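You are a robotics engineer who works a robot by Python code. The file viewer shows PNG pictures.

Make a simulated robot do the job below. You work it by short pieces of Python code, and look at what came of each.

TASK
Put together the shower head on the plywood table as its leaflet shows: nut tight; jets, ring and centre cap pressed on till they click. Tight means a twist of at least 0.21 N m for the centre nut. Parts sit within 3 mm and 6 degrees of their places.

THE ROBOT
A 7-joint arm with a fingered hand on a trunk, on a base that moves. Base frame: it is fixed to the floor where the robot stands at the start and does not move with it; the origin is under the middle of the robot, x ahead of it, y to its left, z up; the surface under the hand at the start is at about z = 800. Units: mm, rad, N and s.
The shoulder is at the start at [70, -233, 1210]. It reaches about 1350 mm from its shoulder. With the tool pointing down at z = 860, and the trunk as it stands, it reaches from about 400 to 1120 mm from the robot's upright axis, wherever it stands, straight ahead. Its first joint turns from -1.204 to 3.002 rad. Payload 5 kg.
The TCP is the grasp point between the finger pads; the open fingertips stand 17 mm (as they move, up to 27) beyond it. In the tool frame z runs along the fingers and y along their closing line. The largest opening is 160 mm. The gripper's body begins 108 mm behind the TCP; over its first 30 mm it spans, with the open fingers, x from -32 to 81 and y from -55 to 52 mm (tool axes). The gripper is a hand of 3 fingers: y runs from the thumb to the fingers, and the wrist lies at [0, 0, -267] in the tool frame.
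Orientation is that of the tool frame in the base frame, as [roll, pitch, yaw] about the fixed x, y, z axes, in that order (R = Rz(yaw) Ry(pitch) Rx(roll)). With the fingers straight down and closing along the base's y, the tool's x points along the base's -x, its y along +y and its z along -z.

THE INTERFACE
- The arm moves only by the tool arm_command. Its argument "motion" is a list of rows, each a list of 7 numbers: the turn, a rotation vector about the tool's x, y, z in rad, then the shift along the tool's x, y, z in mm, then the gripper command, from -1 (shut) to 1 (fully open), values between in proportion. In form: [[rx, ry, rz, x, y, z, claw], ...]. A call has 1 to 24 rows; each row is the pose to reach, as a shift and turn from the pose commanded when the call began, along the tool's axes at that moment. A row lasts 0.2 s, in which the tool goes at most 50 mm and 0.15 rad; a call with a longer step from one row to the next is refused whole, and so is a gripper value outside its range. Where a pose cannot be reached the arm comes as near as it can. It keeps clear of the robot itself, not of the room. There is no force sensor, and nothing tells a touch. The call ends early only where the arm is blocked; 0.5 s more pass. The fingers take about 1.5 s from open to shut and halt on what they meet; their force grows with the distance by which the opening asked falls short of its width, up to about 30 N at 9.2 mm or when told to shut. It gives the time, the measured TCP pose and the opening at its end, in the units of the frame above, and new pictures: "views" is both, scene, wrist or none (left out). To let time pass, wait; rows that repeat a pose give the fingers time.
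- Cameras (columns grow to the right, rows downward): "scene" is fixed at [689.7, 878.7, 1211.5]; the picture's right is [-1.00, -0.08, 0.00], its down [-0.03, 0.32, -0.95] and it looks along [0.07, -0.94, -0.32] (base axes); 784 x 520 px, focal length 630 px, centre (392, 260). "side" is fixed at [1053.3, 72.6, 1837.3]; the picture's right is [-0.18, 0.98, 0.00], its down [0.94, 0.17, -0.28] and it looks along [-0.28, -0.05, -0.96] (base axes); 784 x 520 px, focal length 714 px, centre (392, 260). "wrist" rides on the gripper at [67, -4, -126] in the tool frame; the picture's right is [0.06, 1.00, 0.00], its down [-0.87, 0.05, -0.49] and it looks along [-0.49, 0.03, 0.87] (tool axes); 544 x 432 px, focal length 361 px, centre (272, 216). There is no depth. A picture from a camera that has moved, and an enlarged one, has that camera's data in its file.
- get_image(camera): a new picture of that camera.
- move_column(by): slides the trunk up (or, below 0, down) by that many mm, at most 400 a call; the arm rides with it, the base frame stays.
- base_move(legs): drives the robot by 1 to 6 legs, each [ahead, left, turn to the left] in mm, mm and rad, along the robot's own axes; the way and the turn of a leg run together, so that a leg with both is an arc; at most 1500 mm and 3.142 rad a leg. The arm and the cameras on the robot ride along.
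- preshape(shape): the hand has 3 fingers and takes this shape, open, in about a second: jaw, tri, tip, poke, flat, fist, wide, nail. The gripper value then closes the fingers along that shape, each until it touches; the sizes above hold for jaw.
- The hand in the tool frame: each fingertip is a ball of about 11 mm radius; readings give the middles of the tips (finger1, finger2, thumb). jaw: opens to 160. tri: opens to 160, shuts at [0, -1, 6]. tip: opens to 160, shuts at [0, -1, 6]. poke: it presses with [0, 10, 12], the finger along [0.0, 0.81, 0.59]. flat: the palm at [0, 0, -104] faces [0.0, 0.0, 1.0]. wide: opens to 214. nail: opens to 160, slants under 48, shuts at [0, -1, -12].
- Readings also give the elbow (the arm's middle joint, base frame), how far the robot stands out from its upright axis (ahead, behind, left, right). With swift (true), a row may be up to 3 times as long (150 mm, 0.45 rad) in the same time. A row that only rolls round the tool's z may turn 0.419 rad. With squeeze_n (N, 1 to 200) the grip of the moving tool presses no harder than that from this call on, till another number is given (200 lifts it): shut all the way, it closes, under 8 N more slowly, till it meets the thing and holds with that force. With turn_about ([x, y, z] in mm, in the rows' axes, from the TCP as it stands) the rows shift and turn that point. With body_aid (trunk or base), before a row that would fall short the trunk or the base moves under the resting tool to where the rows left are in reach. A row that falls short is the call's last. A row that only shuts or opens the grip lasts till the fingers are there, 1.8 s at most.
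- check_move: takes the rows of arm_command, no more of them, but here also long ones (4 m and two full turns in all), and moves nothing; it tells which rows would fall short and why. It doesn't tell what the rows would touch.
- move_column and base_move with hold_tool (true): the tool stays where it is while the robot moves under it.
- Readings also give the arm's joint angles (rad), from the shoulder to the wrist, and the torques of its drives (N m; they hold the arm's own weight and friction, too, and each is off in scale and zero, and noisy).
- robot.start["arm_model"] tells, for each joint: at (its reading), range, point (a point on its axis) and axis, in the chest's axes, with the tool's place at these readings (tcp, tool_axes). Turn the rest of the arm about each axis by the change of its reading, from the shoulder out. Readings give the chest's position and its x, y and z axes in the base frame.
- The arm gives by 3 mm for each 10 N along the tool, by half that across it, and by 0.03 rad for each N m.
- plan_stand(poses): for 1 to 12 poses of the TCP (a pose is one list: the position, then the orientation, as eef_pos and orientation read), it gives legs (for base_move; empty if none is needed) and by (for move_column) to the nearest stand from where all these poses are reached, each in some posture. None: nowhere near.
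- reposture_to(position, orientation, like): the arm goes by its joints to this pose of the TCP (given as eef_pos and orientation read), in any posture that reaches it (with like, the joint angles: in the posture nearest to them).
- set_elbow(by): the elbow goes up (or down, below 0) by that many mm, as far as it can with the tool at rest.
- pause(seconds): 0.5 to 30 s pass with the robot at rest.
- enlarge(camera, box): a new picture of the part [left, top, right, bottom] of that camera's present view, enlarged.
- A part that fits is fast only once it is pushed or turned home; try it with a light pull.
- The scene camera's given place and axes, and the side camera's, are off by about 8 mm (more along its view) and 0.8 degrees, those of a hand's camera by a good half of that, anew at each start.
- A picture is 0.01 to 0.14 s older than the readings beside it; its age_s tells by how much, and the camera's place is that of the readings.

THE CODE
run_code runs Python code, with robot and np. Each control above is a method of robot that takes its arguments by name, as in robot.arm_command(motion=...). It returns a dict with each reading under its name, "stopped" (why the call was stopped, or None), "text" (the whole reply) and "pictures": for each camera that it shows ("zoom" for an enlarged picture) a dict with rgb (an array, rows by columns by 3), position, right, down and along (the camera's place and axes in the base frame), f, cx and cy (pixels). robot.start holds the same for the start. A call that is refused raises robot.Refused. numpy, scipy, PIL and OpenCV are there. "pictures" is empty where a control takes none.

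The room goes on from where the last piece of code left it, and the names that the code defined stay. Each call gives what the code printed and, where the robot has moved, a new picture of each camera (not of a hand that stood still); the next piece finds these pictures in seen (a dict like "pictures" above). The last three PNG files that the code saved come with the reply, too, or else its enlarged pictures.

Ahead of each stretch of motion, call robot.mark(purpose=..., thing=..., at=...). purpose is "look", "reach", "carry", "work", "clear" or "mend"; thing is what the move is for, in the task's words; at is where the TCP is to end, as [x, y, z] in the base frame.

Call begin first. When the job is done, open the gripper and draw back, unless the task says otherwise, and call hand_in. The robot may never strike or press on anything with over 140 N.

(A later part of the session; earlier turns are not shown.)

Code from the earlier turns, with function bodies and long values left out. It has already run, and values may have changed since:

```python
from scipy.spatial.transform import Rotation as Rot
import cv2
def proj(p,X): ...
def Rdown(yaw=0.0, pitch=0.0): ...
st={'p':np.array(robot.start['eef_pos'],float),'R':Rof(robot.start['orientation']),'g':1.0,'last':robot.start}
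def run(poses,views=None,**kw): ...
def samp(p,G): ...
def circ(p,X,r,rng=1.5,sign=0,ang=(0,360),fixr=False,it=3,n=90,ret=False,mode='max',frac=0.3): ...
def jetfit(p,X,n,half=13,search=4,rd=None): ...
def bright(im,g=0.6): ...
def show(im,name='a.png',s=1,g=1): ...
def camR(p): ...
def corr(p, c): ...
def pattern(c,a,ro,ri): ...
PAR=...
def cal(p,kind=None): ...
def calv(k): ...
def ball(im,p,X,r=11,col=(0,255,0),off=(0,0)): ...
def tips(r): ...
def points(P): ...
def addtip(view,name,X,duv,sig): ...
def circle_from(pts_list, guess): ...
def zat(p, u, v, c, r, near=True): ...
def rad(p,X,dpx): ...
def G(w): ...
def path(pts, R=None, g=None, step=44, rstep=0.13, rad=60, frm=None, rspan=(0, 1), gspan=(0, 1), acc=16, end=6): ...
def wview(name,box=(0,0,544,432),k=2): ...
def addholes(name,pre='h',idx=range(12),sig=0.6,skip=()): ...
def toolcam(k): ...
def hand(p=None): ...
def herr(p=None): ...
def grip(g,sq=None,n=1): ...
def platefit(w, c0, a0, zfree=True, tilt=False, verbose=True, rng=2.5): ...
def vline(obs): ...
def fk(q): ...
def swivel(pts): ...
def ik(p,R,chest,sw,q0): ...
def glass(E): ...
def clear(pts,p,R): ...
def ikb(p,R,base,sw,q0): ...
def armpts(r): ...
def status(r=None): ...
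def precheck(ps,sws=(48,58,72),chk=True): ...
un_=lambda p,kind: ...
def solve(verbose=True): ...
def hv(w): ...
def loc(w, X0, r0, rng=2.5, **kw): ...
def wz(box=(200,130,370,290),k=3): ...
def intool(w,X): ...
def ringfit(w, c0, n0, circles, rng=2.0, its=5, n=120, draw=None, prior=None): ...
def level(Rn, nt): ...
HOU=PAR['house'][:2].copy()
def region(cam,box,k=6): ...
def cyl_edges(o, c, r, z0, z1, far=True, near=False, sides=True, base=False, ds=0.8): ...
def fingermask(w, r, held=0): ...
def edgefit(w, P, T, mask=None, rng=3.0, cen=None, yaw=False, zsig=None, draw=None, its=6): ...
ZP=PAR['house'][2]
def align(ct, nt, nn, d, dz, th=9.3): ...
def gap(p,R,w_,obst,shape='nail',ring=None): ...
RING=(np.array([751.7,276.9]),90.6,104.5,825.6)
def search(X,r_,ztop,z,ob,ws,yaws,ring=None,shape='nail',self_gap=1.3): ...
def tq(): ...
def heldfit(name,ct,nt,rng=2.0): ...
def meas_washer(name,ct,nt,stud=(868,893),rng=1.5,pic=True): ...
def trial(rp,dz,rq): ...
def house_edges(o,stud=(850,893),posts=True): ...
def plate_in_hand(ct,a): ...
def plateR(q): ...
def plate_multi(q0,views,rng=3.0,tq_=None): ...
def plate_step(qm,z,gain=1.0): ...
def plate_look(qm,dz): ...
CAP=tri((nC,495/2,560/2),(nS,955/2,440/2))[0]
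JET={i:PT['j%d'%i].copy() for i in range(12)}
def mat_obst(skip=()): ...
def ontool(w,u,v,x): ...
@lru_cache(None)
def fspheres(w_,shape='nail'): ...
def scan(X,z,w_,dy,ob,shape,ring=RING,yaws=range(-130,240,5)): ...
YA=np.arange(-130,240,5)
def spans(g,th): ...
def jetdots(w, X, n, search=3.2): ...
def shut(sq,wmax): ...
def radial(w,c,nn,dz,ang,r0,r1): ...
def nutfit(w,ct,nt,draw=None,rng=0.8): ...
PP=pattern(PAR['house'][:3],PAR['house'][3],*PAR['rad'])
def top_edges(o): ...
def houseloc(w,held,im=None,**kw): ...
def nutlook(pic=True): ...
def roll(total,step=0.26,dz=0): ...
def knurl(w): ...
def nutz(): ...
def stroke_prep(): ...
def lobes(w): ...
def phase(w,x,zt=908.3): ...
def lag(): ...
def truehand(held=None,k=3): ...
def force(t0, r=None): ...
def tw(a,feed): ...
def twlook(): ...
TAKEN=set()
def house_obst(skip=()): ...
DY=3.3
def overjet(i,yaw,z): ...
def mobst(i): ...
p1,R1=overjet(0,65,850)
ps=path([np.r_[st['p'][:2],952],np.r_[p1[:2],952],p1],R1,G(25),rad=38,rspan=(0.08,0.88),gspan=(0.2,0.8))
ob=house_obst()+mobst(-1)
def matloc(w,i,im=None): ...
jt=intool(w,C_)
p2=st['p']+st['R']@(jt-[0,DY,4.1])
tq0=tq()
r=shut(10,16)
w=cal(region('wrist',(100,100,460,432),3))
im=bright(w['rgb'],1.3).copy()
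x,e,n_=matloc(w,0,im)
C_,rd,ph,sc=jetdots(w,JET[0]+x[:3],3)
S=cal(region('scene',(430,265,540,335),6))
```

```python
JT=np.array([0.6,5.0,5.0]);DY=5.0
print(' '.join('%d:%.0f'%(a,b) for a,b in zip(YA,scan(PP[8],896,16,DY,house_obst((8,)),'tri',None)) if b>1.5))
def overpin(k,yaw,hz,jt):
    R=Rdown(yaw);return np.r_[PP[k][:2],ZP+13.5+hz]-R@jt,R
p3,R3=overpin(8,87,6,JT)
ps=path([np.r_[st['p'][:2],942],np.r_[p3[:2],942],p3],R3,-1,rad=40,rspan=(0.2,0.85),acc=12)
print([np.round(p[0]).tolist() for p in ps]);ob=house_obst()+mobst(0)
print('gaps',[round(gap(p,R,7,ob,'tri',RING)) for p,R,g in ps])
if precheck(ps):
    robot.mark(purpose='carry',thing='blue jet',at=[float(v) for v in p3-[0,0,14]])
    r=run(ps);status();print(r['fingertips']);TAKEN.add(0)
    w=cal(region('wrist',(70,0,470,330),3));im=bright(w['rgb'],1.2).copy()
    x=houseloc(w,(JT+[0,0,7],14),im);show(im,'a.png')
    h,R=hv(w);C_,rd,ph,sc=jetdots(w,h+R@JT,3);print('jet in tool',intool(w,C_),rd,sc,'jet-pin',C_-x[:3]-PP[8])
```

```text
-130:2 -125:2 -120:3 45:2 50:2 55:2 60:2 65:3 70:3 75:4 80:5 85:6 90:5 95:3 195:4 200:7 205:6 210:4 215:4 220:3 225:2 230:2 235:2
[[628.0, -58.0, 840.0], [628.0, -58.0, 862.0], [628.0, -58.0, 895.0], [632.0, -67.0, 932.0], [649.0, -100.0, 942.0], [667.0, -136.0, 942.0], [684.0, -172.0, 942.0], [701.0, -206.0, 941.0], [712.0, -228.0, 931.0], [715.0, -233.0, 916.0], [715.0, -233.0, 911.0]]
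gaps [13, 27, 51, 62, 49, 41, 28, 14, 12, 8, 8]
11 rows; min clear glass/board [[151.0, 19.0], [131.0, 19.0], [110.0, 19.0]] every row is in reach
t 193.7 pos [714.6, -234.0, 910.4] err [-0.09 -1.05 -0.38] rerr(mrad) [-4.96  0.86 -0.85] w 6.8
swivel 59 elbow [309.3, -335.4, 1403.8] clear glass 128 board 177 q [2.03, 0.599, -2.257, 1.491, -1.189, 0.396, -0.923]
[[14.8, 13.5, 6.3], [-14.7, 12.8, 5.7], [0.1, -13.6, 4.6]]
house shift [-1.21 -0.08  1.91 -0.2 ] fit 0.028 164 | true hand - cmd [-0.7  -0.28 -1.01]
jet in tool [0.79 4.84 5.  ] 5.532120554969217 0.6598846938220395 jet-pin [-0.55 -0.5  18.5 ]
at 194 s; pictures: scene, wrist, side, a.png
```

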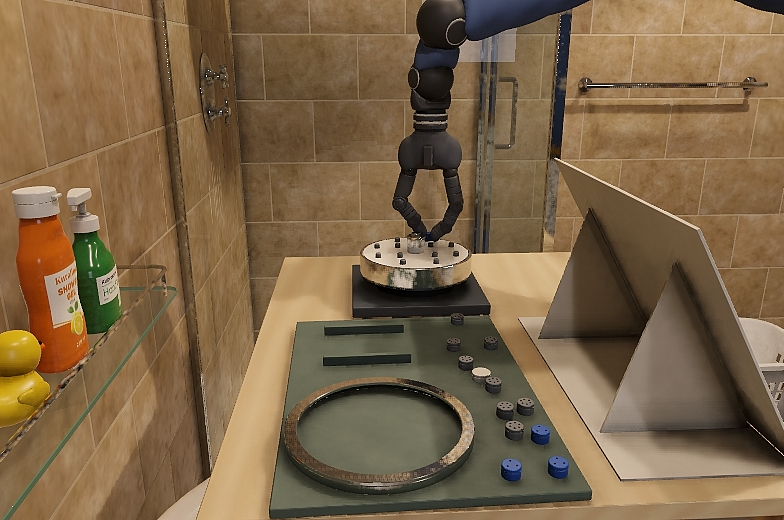

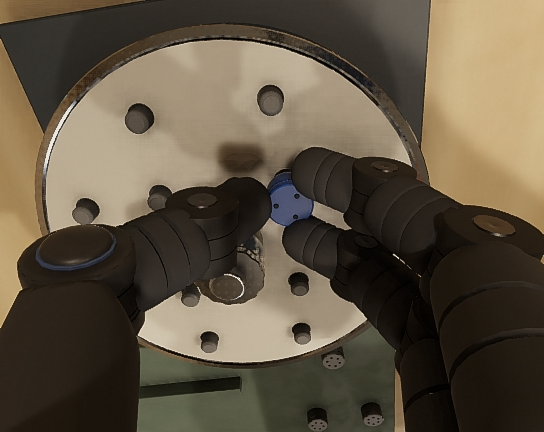

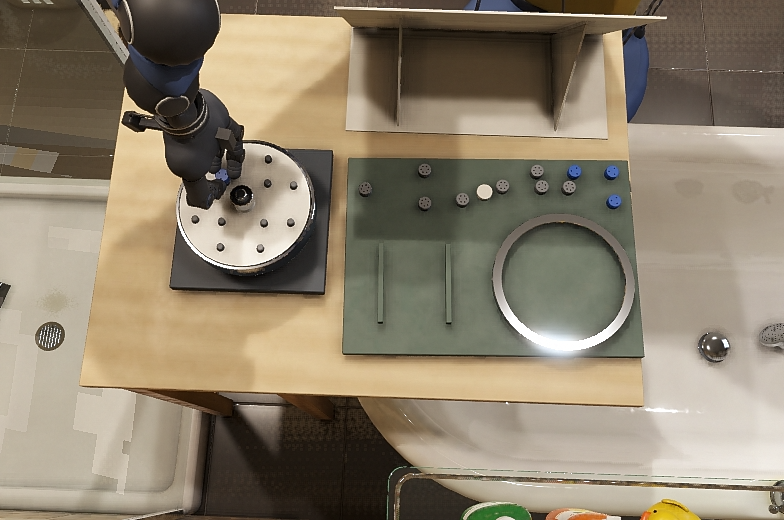

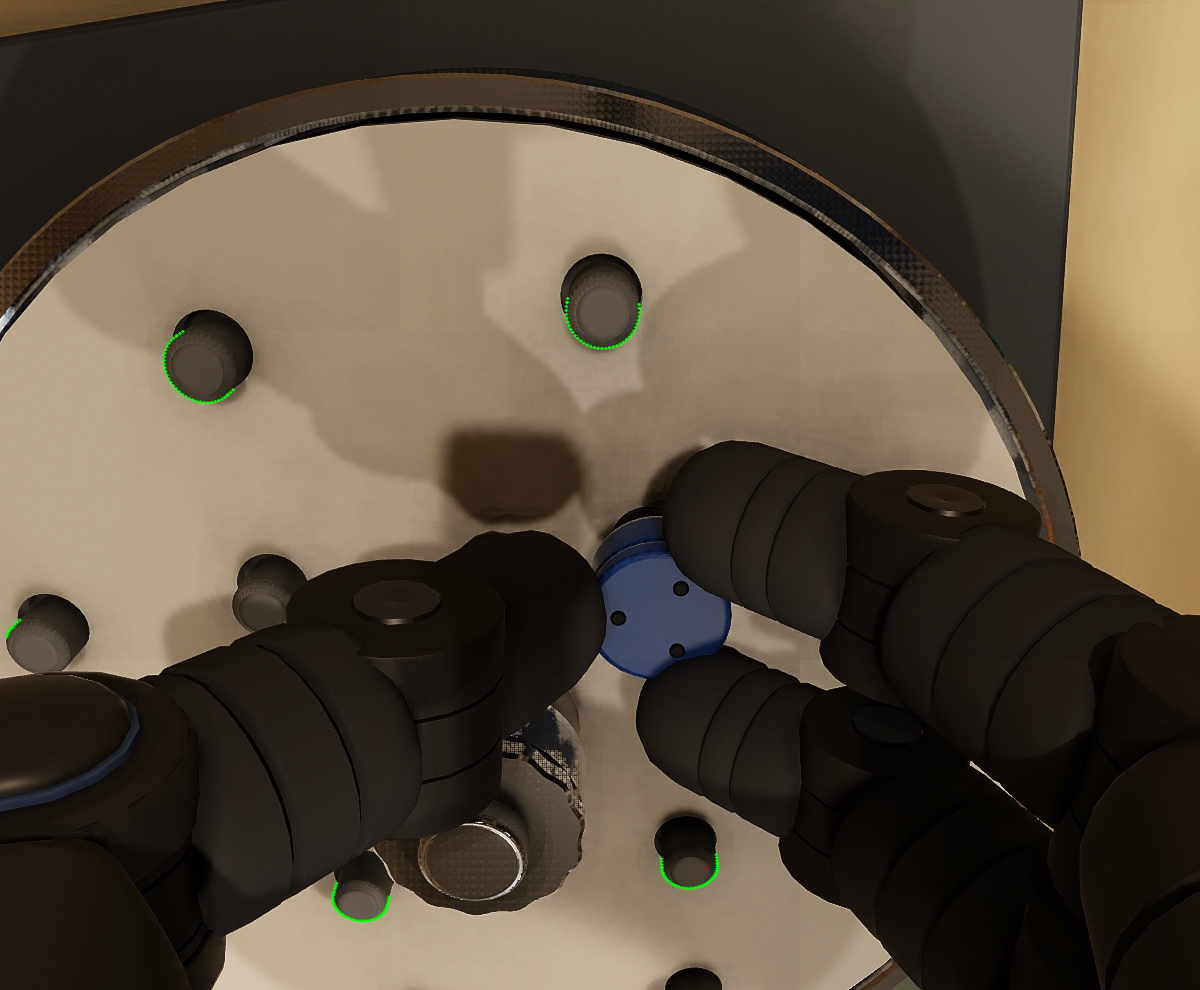

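```python
def drawc(im,w,c,r,col=(0,255,0),n=60):
    th=np.linspace(0,2*np.pi,n,endpoint=False)
    for u in proj(w,c+r*np.stack([np.cos(th),np.sin(th),0*th],1))-0.5: cv2.circle(im,tuple(np.round(u*16).astype(int)),16,col,-1,cv2.LINE_AA,4)
w6=cal(region('wrist',(248,158,336,228),6));im=bright(w6['rgb'],0.8).copy()
drawc(im,w6,C_,10);drawc(im,w6,C_-[0,0,13.5],10,(255,255,0));drawc(im,w6,np.r_[PP[8][:2],878]+x[:3],5.7,(255,0,0))
show(im,'a.png',2)
```

```text
at 194 s; pictures: a.png
```

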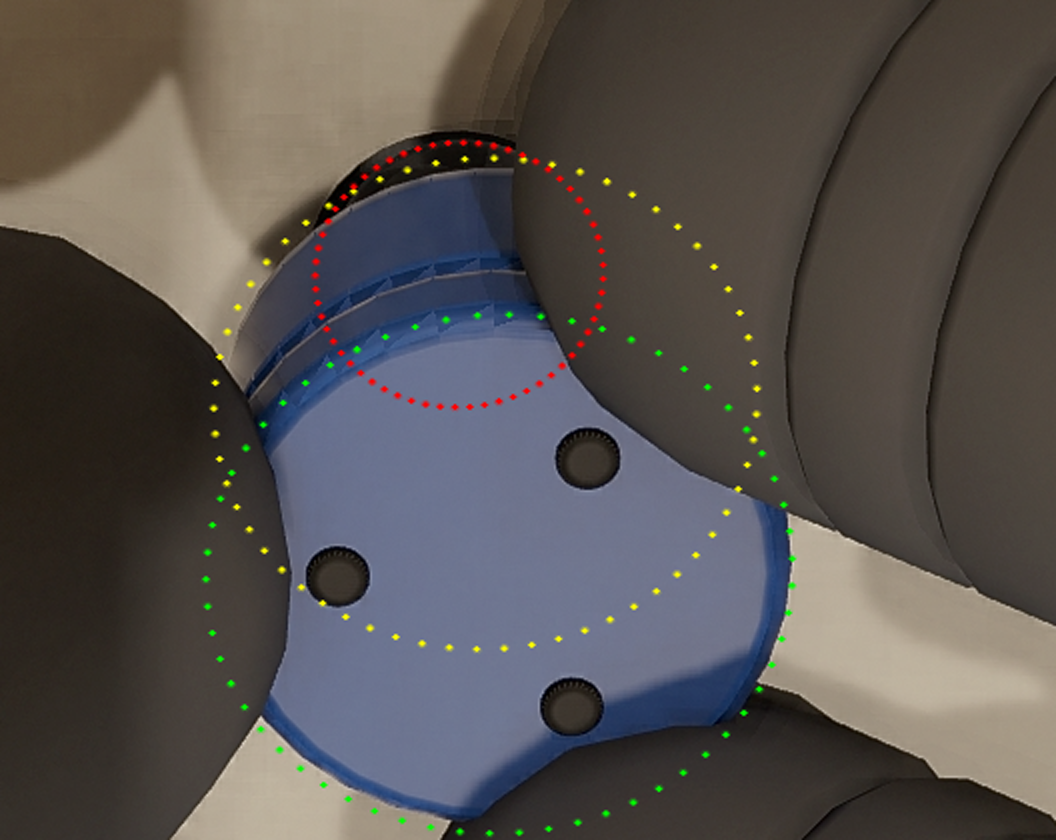

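```python
def jetstate(k,n,name='a.png',guess=None):
    w=cal(region('wrist',(70,0,470,330),3));mk=fingermask(w,st['last'],(JT+[0,0,7],14))
    x,e,n_=edgefit(w,*top_edges(w['position']),mask=mk,cen=PAR['house'][:3],yaw=True)
    h,R=hv(w);X=h+R@JT
    C_,rd,ph,sc=jetdots(w,X,n)
    # height from where the line of sight meets the pin's axis, and from the dots' spread
    o=w['position'];d=C_-o;P=PP[k]+x[:3];t=((P-o)[:2]@d[:2])/(d[:2]@d[:2]);Q=o+t*d
    Z=o+d*5.51/rd
    print('hand',(h-x[:3]).round(2),'-cmd',(h-x[:3]-st['p']).round(2),'| jet in tool',intool(w,C_).round(2),'rd %.3f'%rd,'| top z by axis %.2f (side %.2f), by size %.2f'%(Q[2]-x[2],np.linalg.norm((Q-P)[:2]),Z[2]-x[2]),'| F',force(tq0).round(1),'w',st['last']['grip_width'])
    return w,x,C_
tq0=tq();d=C_-x[:3]-PP[8];pseat=st['p']-[d[0],d[1],0]-[0,0,d[2]+ZP-891.5];print(pseat)
robot.mark(purpose='carry',thing='blue jet',at=[float(v) for v in pseat])
run([(pseat+[0,0,z],st['R'],-1) for z in (10.5,7,4)])
w,x,C_=jetstate(8,3);show(w['rgb'][420:760,480:840],'a.png',2)
```

```text
[ 715.24 -232.46  897.5 ]
t 194.7 pos [713.3, -233.3, 903.9] err [-1.94 -0.84  2.4 ] rerr(mrad) [-4.96  0.85  1.15] w 6.9
hand [ 714.1  -232.66  903.14] -cmd [-1.14 -0.2   1.63] | jet in tool [0.74 4.89 5.  ] rd 5.520 | top z by axis 898.45 (side 0.47), by size 898.37 | F [1.5 0.5 3.9] w 6.9
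at 195 s; pictures: scene, wrist, side, a.png
```

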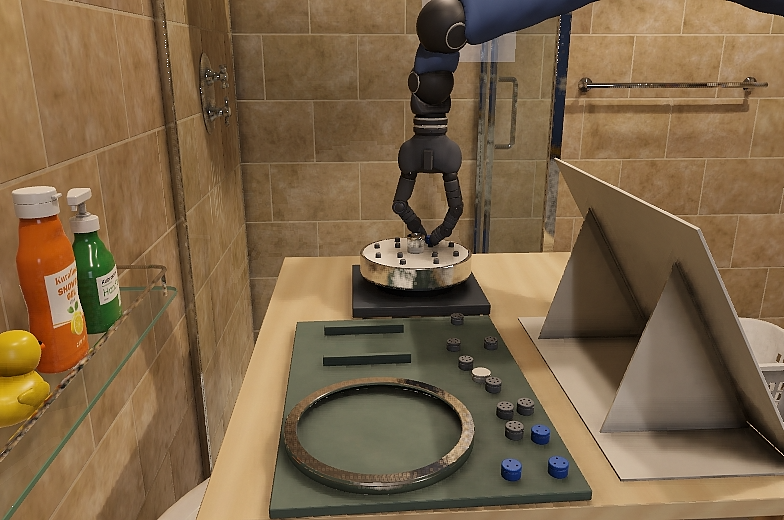

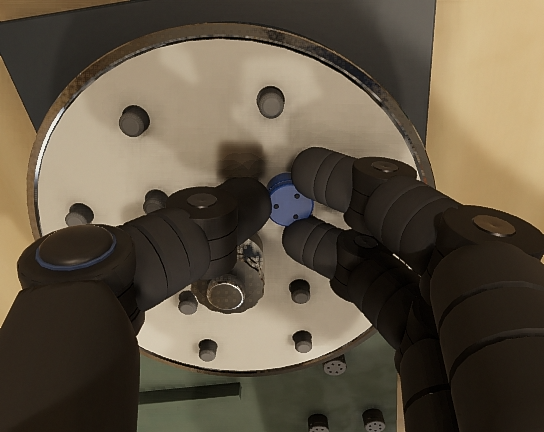

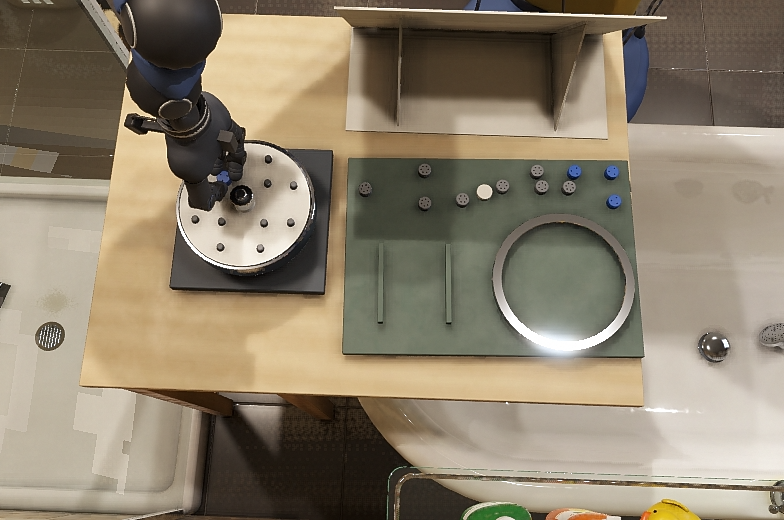

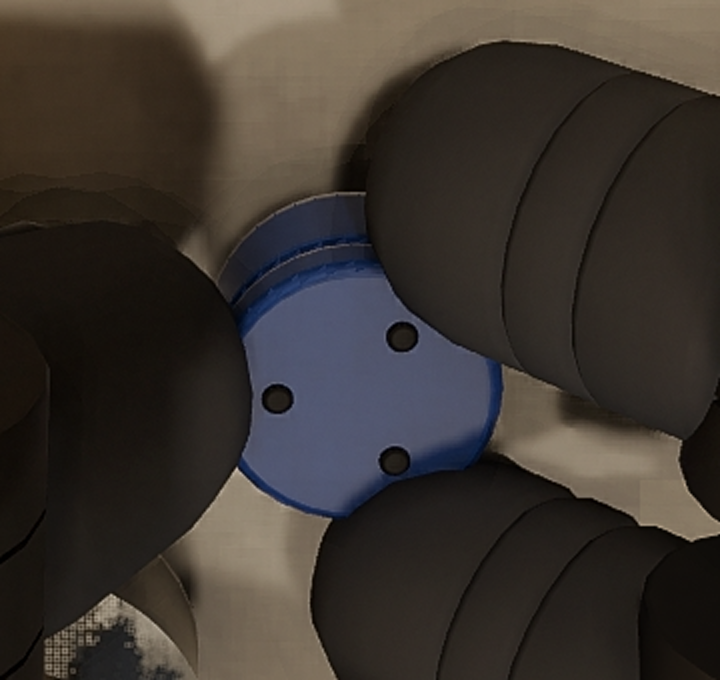

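```python
pseat=pseat+[0.4,-0.1,0]
robot.mark(purpose='work',thing='blue jet',at=[float(v) for v in pseat])
run([(pseat+[0,0,z],st['R'],-1) for z in (2,0)],squeeze_n=20)
w,x,C_=jetstate(8,3);show(w['rgb'][420:760,480:840],'a.png',2);print(st['last']['fingertips'])
```

```text
t 195.3 pos [714.9, -233.1, 901.1] err [-0.74 -0.54  3.6 ] rerr(mrad) [-4.96  0.86 -0.85] w 6.2
hand [ 714.46 -232.55  900.05] -cmd [-1.19  0.    2.54] | jet in tool [0.25 5.21 5.  ] rd 5.541 | top z by axis 896.51 (side 0.34), by size 895.79 | F [1.2 0.7 6.5] w 6.2
[[15.4, 14.3, 5.3], [-15.1, 13.1, 6.4], [0.2, -14.4, 4.1]]
at 195 s; pictures: scene, wrist, side, a.png
```

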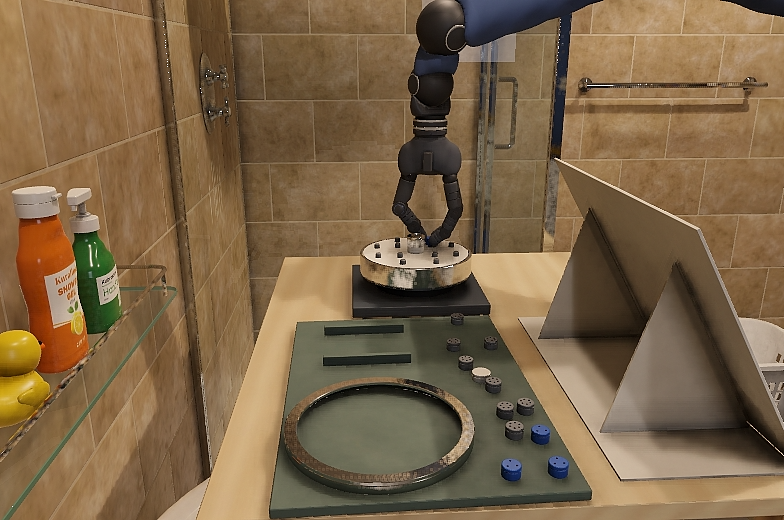

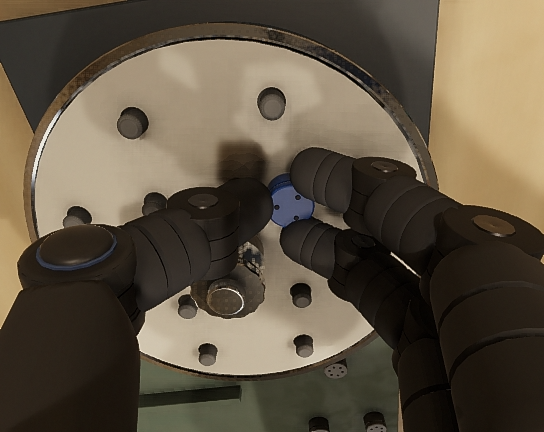

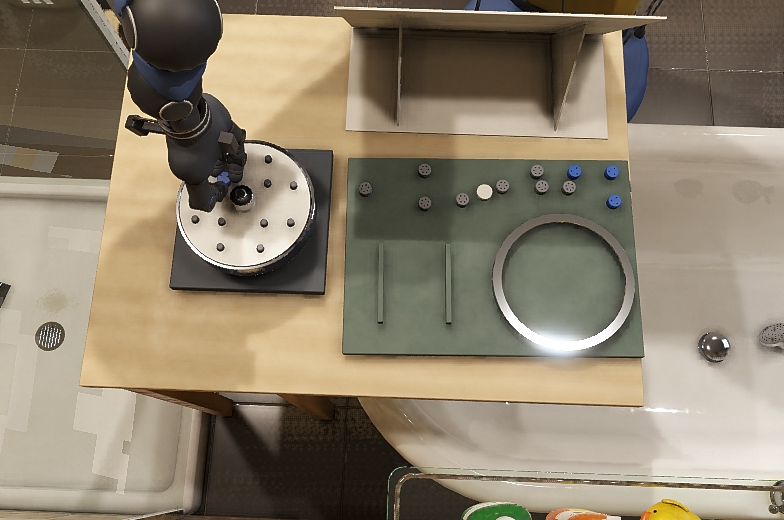

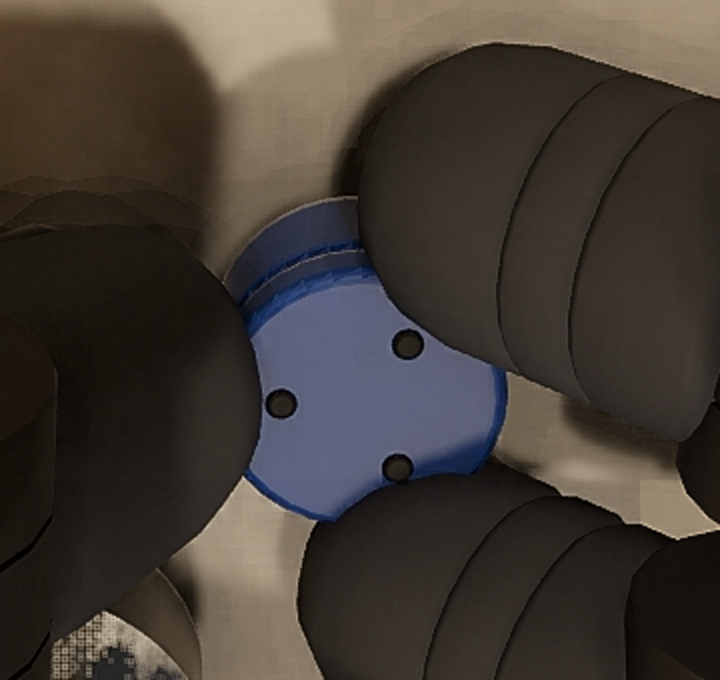

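```python
run([(pseat+[0,0,z],st['R'],-1) for z in (-2.5,-5)],squeeze_n=25)
w,x,C_=jetstate(8,3);show(w['rgb'][420:760,480:840],'a.png',2);print(st['last']['fingertips'])
S=cal(region('scene',(400,220,460,260),6));show(S,'b.png',2,0.9)
```

```text
t 196.1 pos [717.8, -231.9, 895.3] err [2.16 0.66 2.8 ] rerr(mrad) [-4.86  2.85 -0.85] w 4.1
hand [ 717.04 -232.46  894.13] -cmd [1.4  0.1  1.62] | jet in tool [-2.6   7.98  4.99] rd 5.789 | top z by axis 896.02 (side 0.08), by size 895.43 | F [ 3.2 -2.   5.9] w 4.1
[[15.1, 8.5, 4.0], [-15.3, 3.3, 2.3], [-0.6, -5.8, 1.8]]
at 196 s; pictures: scene, wrist, side, a.png, b.png
```

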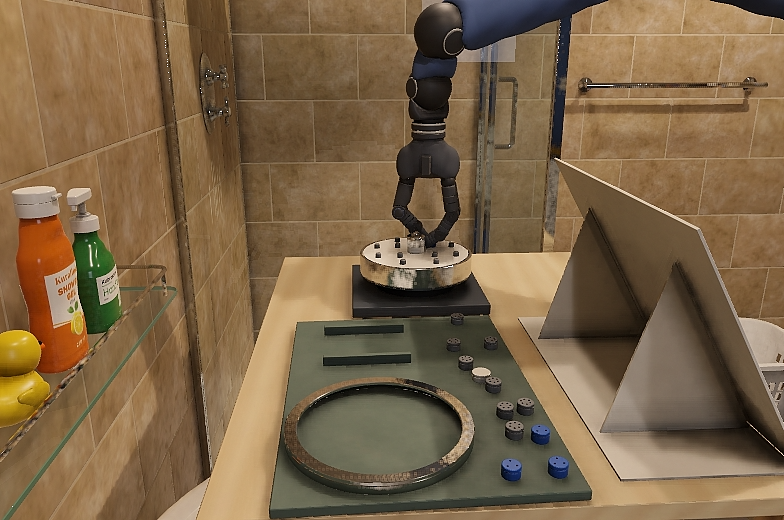

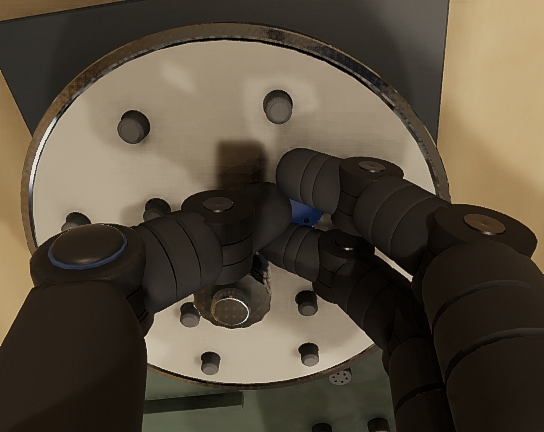

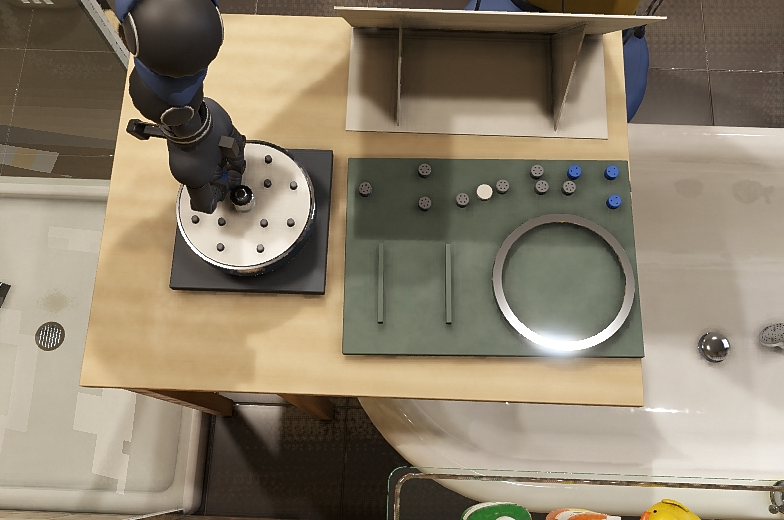

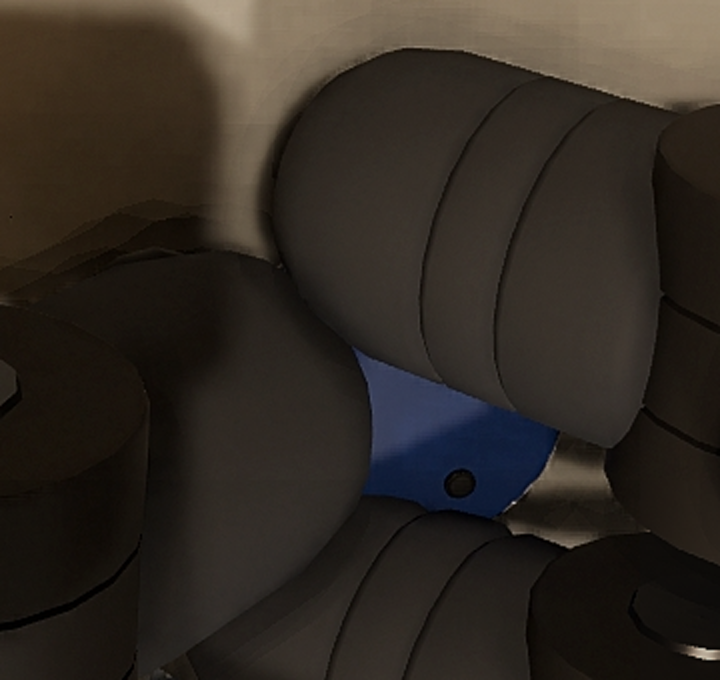

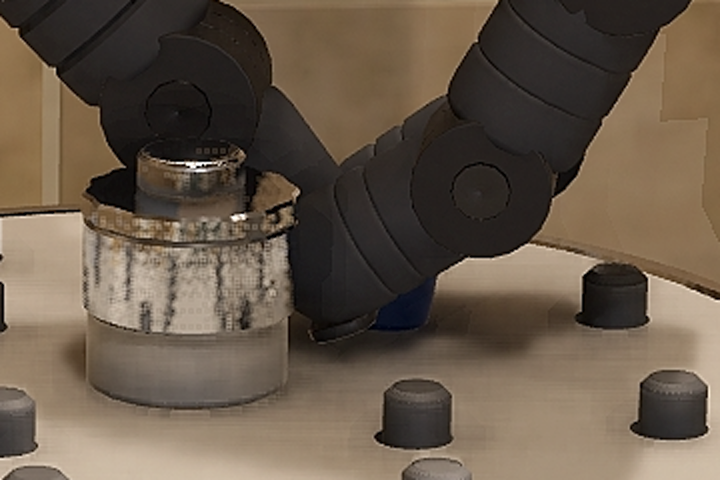

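```python
S=cal(region('scene',(400,220,460,260),6));im=cv2.resize(bright(S['rgb'],0.7),None,fx=3,fy=3,interpolation=cv2.INTER_CUBIC)
S3=dict(S);S3.update(rgb=im,f=S['f']*3,cx=S['cx']*3,cy=S['cy']*3)
drawc(im,S3,np.r_[PP[8][:2],878],10);drawc(im,S3,np.r_[PP[8][:2],891.5],10,(255,255,0))
for k in (0,1,9): drawc(im,S3,np.r_[PP[k][:2],878],5.9,(255,0,0),24)
show(im,'b.png')
w6=cal(region('wrist',(260,170,348,240),6));im=bright(w6['rgb'],0.7).copy()
drawc(im,w6,np.r_[PP[8][:2],891.5]+x[:3],10);drawc(im,w6,np.r_[PP[8][:2],891.5]+x[:3],5.5,(255,255,0));show(im,'a.png',2)
```

```text
at 196 s; pictures: b.png, a.png
```

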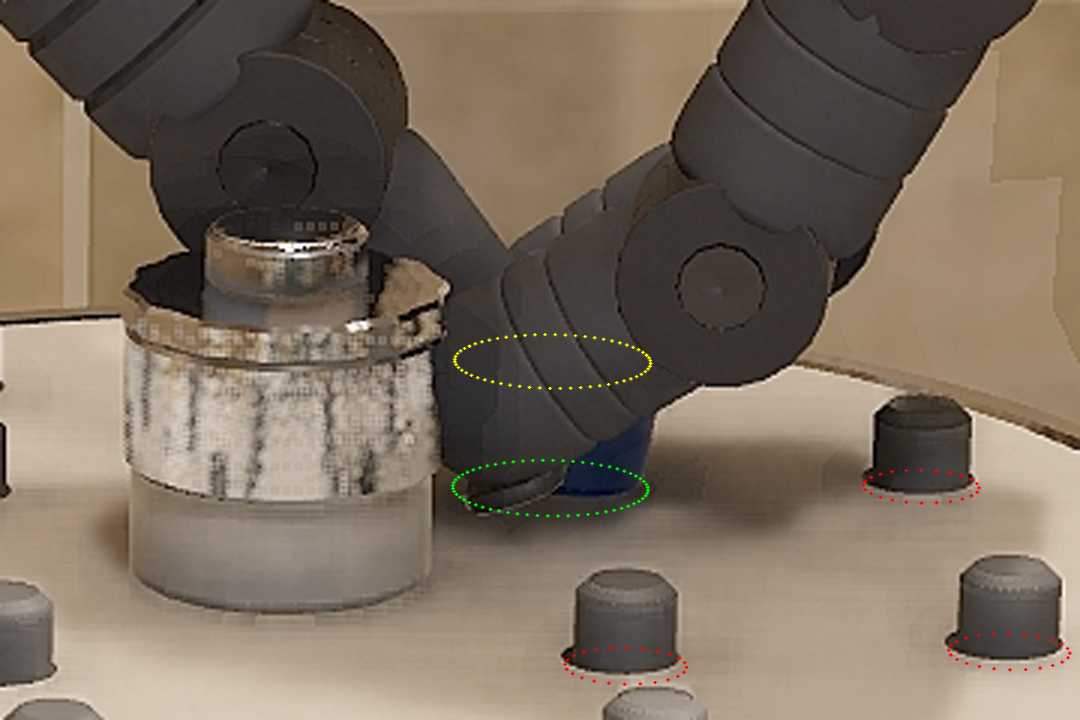

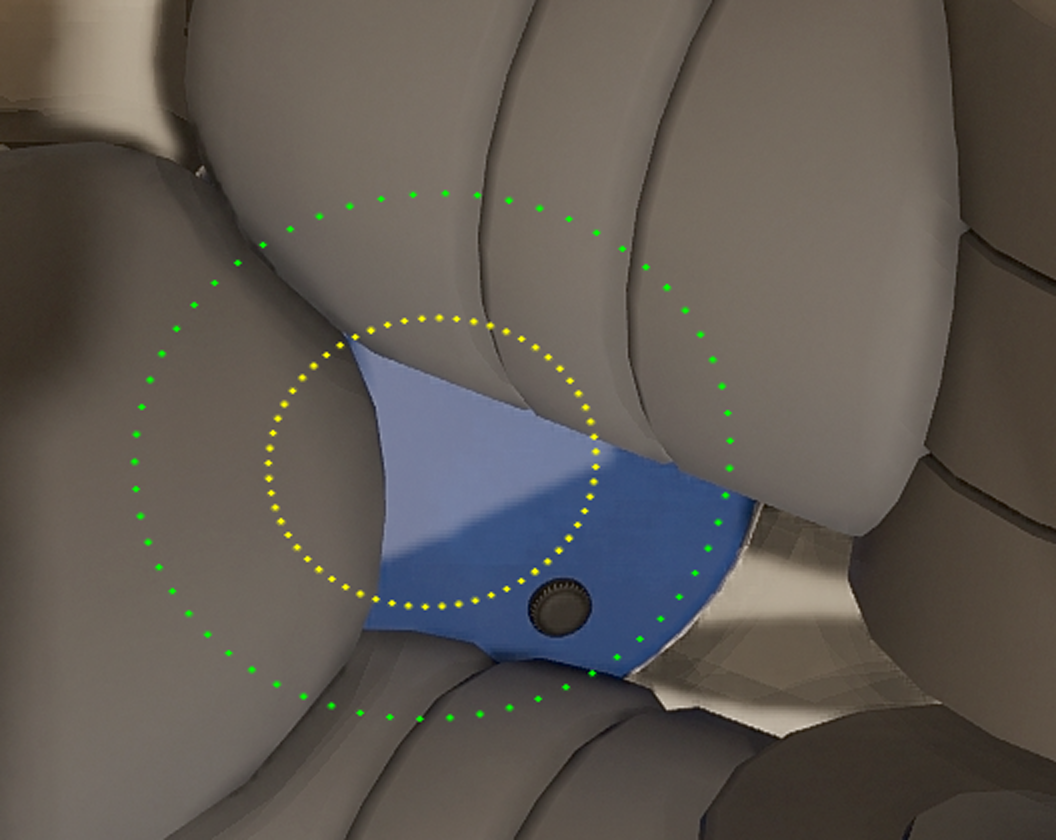

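```python
robot.mark(purpose='mend',thing='blue jet',at=[float(v) for v in st['p']])
r=grip(-1,5,2);print(r['fingertips'])
w,x,C_=jetstate(8,3);show(w['rgb'][420:760,480:840],'a.png',2)
def scenejet(k,box=None,name='b.png'):
    s0=cal(robot.get_image(camera='scene')['pictures']['scene'],'scene');u=proj(s0,np.r_[PP[k][:2],890][None])[0]
    S=cal(region('scene',(u[0]-30,u[1]-22,u[0]+30,u[1]+18),6));im=cv2.resize(bright(S['rgb'],0.7),None,fx=3,fy=3,interpolation=cv2.INTER_CUBIC)
    S3=dict(S);S3.update(rgb=im,f=S['f']*3,cx=S['cx']*3,cy=S['cy']*3)
    drawc(im,S3,np.r_[PP[k][:2],879],10);drawc(im,S3,np.r_[PP[k][:2],892.5],10,(255,255,0))
    if name: show(im,name)
    return im
scenejet(8);
```

```text
t 196.9 pos [717.5, -231.9, 895.6] err [1.86 0.66 3.1 ] rerr(mrad) [-7.07 -1.22 -0.84] w 2.9
[[15.3, 8.6, 5.4], [-15.3, 3.3, 2.3], [0.0, -7.5, 1.9]]
hand [ 716.74 -232.43  894.41] -cmd [1.1  0.13 1.9 ] | jet in tool [2.33 5.22 5.01] rd 5.618 | top z by axis 886.68 (side 1.61), by size 891.92 | F [ 5.2 -2.   6.8] w 2.9
at 197 s; pictures: scene, wrist, side, a.png, b.png
```

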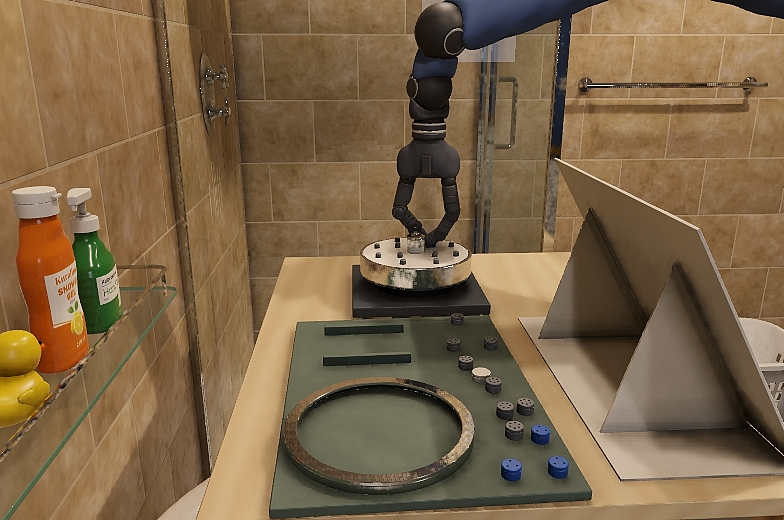

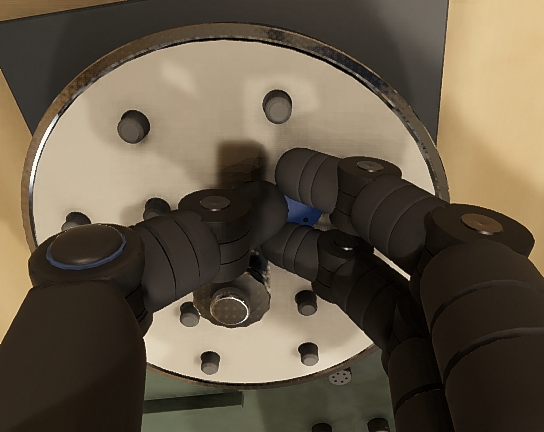

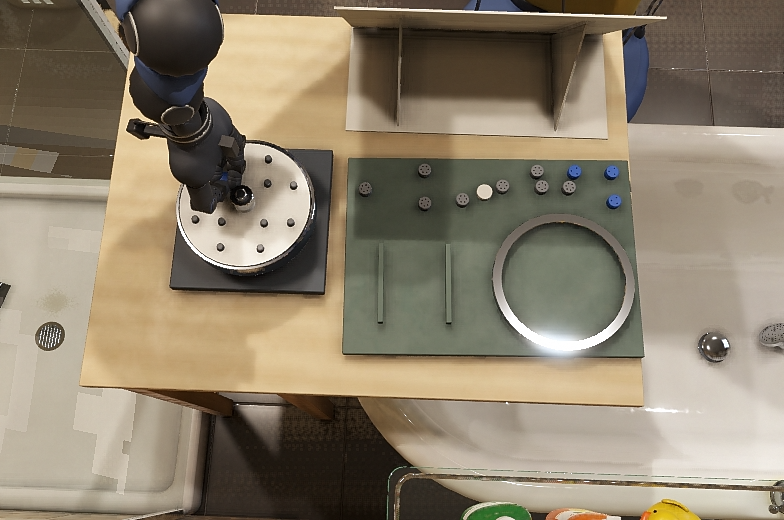

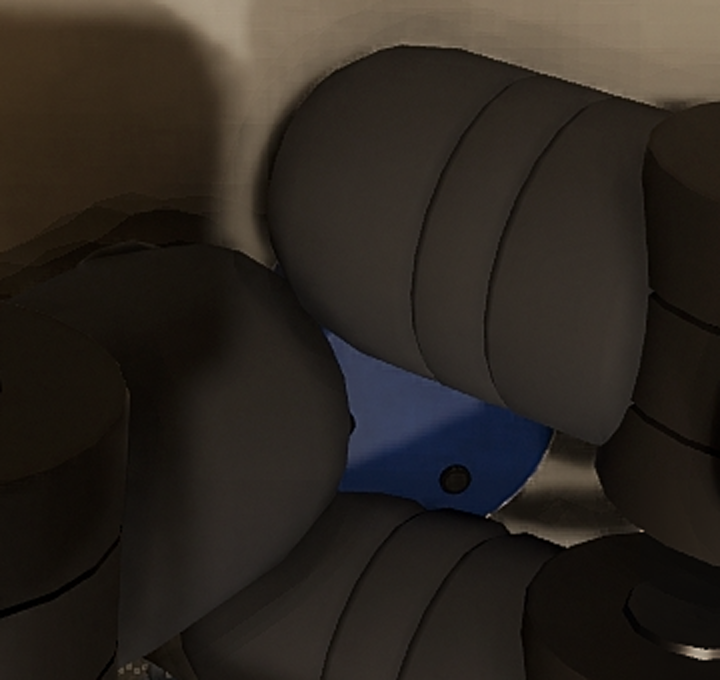

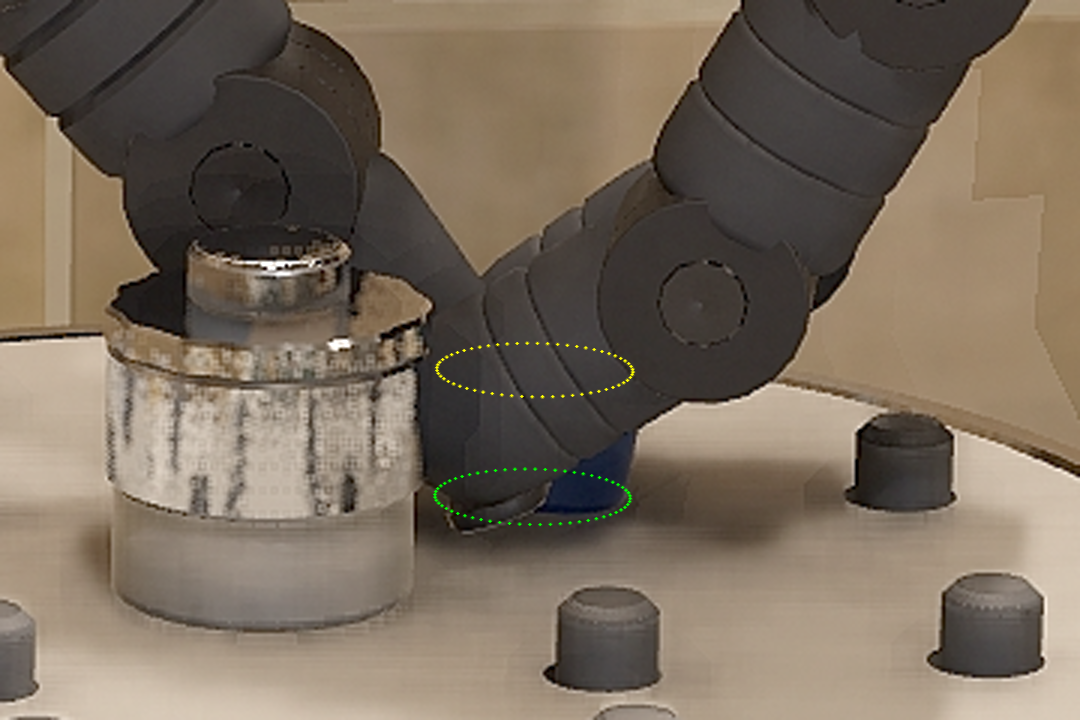

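```python
R_=st['R'];robot.mark(purpose='mend',thing='blue jet',at=[float(v) for v in pseat+[0,0,16]])
r=run([(pseat+[0,0,-2],R_,G(15)),(pseat+[0,0,-2],R_,G(15)),(pseat+[0,0,0],R_,G(15)),(pseat+[0,0,8],R_,G(15)),(pseat+[0,0,16],R_,G(15))]);print(r['fingertips'])
def jetpose(k,n,z=892.0,w=None):
    w=w or cal(region('wrist',(70,0,470,330),3));mk=fingermask(w,st['last'],(intool(w,np.r_[PP[k][:2],887]),13))
    x,e,n_=edgefit(w,*top_edges(w['position']),mask=mk,cen=PAR['house'][:3],yaw=True)
    P=np.r_[HOU,0]+Rot.from_rotvec([0,0,x[3]/100]).apply(np.r_[PP[k][:2]-HOU,z])+x[:3]
    C_,rd,ph,sc=jetdots(w,P,n);h,R=hv(w)
    o=w['position'];d=C_-o;t=((P-o)[:2]@d[:2])/(d[:2]@d[:2]);Q=o+t*d;Z=o+d*5.51/rd
    print('hand-cmd',(h-x[:3]-st['p']).round(2),'| top z by axis %.2f (side %.2f), by size %.2f, score %.2f'%(Q[2]-x[2],np.linalg.norm((Q-P)[:2]),Z[2]-x[2],sc),'| F',force(tq0).round(1),'w',st['last']['grip_width'])
    return w,x,Q-x[:3]
w,x,Q=jetpose(8,3);show(w['rgb'][380:720,480:840],'a.png',2);scenejet(8);
```

```text
t 198.4 pos [715.1, -233.9, 913.3] err [-0.54 -1.34 -0.2 ] rerr(mrad) [-4.96  0.86 -0.85] w 15.5
[[14.5, 18.2, 5.9], [-15.2, 18.8, 5.6], [-0.4, -19.1, 4.8]]
hand-cmd [-0.81 -0.56 -0.98] | top z by axis 893.47 (side 1.16), by size 891.16, score 0.67 | F [ 0.5 -0.6  1.8] w 15.5
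at 198 s; pictures: scene, wrist, side, a.png, b.png
```

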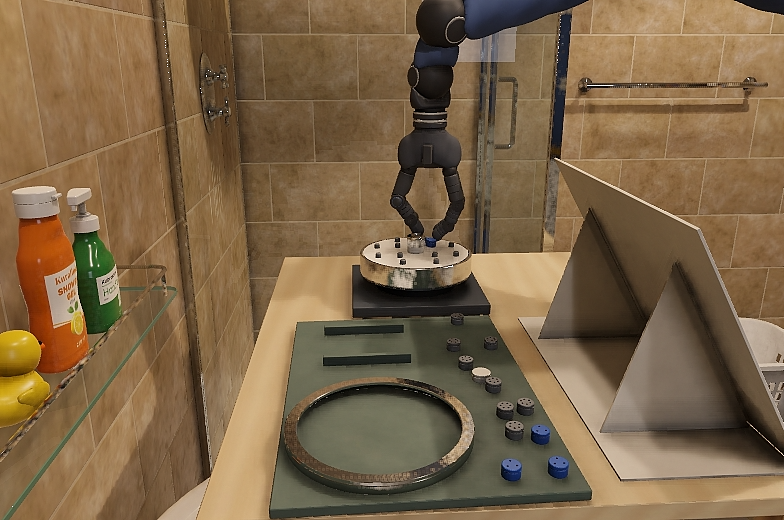

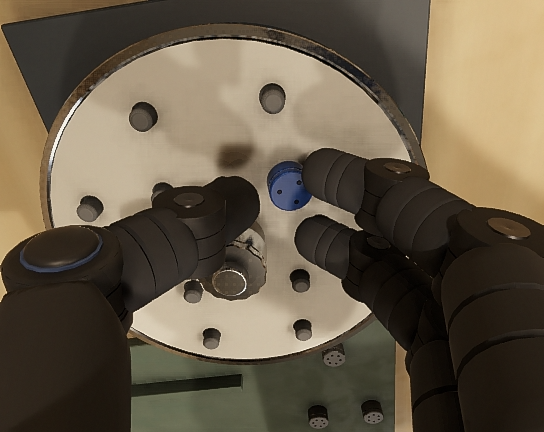

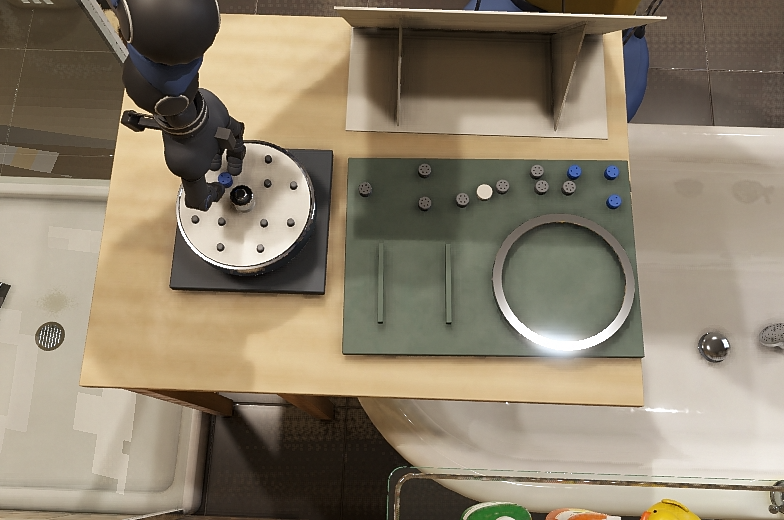

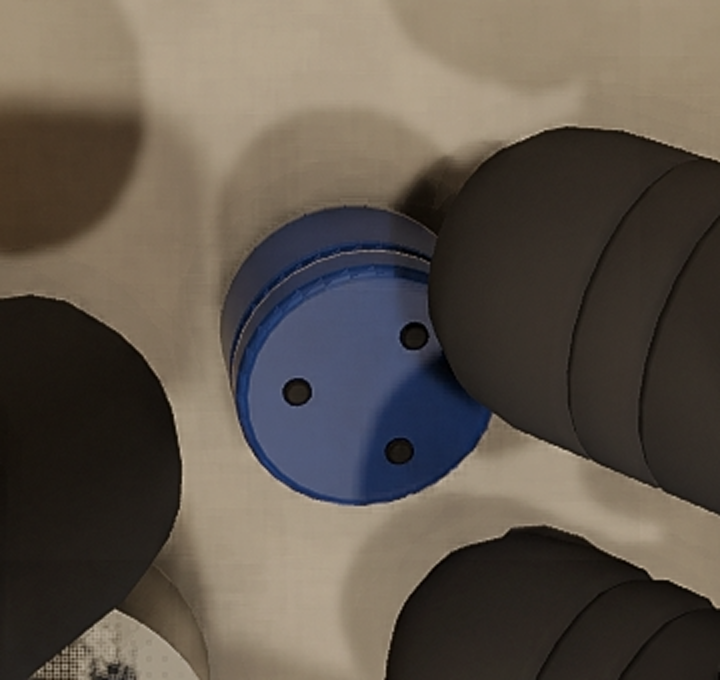

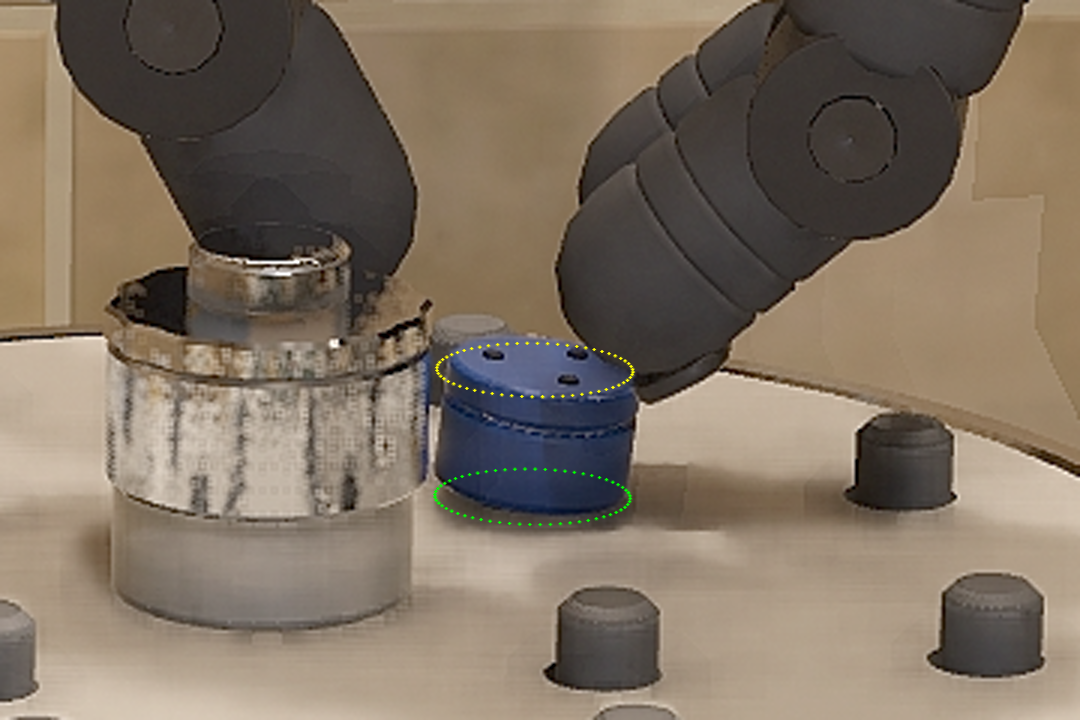

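```python
off=np.array([-0.8,-0.5,-1.0])
TH=np.array([0,-12.,5+10.5])   # the thumb's pressing point in the tool frame
pp=np.r_[PP[8][:2]+[1.5,0],892.5]-R_@TH-off;print(pp)
robot.mark(purpose='work',thing='blue jet',at=[float(v) for v in pp])
tq0=tq()
r=run([((st['p']+pp)/2*[1,1,0]+[0,0,pp[2]+5],R_,G(6)),(pp+[0,0,4],R_,-1),(pp+[0,0,1],R_,-1),(pp+[0,0,-2],R_,-1),(pp+[0,0,-5],R_,-1)],squeeze_n=200)
print(r['fingertips'],force(tq0));scenejet(8);
w=cal(region('wrist',(70,0,470,330),3));x=houseloc(w,(np.array([0,-12,22.]),14));show(w['rgb'][380:720,400:840],'a.png',2,0.8)
```

```text
[ 699.98 -232.16  909.  ]
t 199.7 pos [701.8, -231.4, 908.4] err [1.82 0.76 4.4 ] rerr(mrad) [-3.24 -4.43  0.16] w 0.1
[[15.3, 3.8, 4.1], [-15.1, 5.1, 4.6], [0.1, -4.1, 1.4]] [3.4  2.46 8.41]
house shift [-1.34 -0.44  2.16 -0.16] fit 0.045 132 | true hand - cmd [1.41 0.86 2.69]
at 200 s; pictures: scene, wrist, side, b.png, a.png
```

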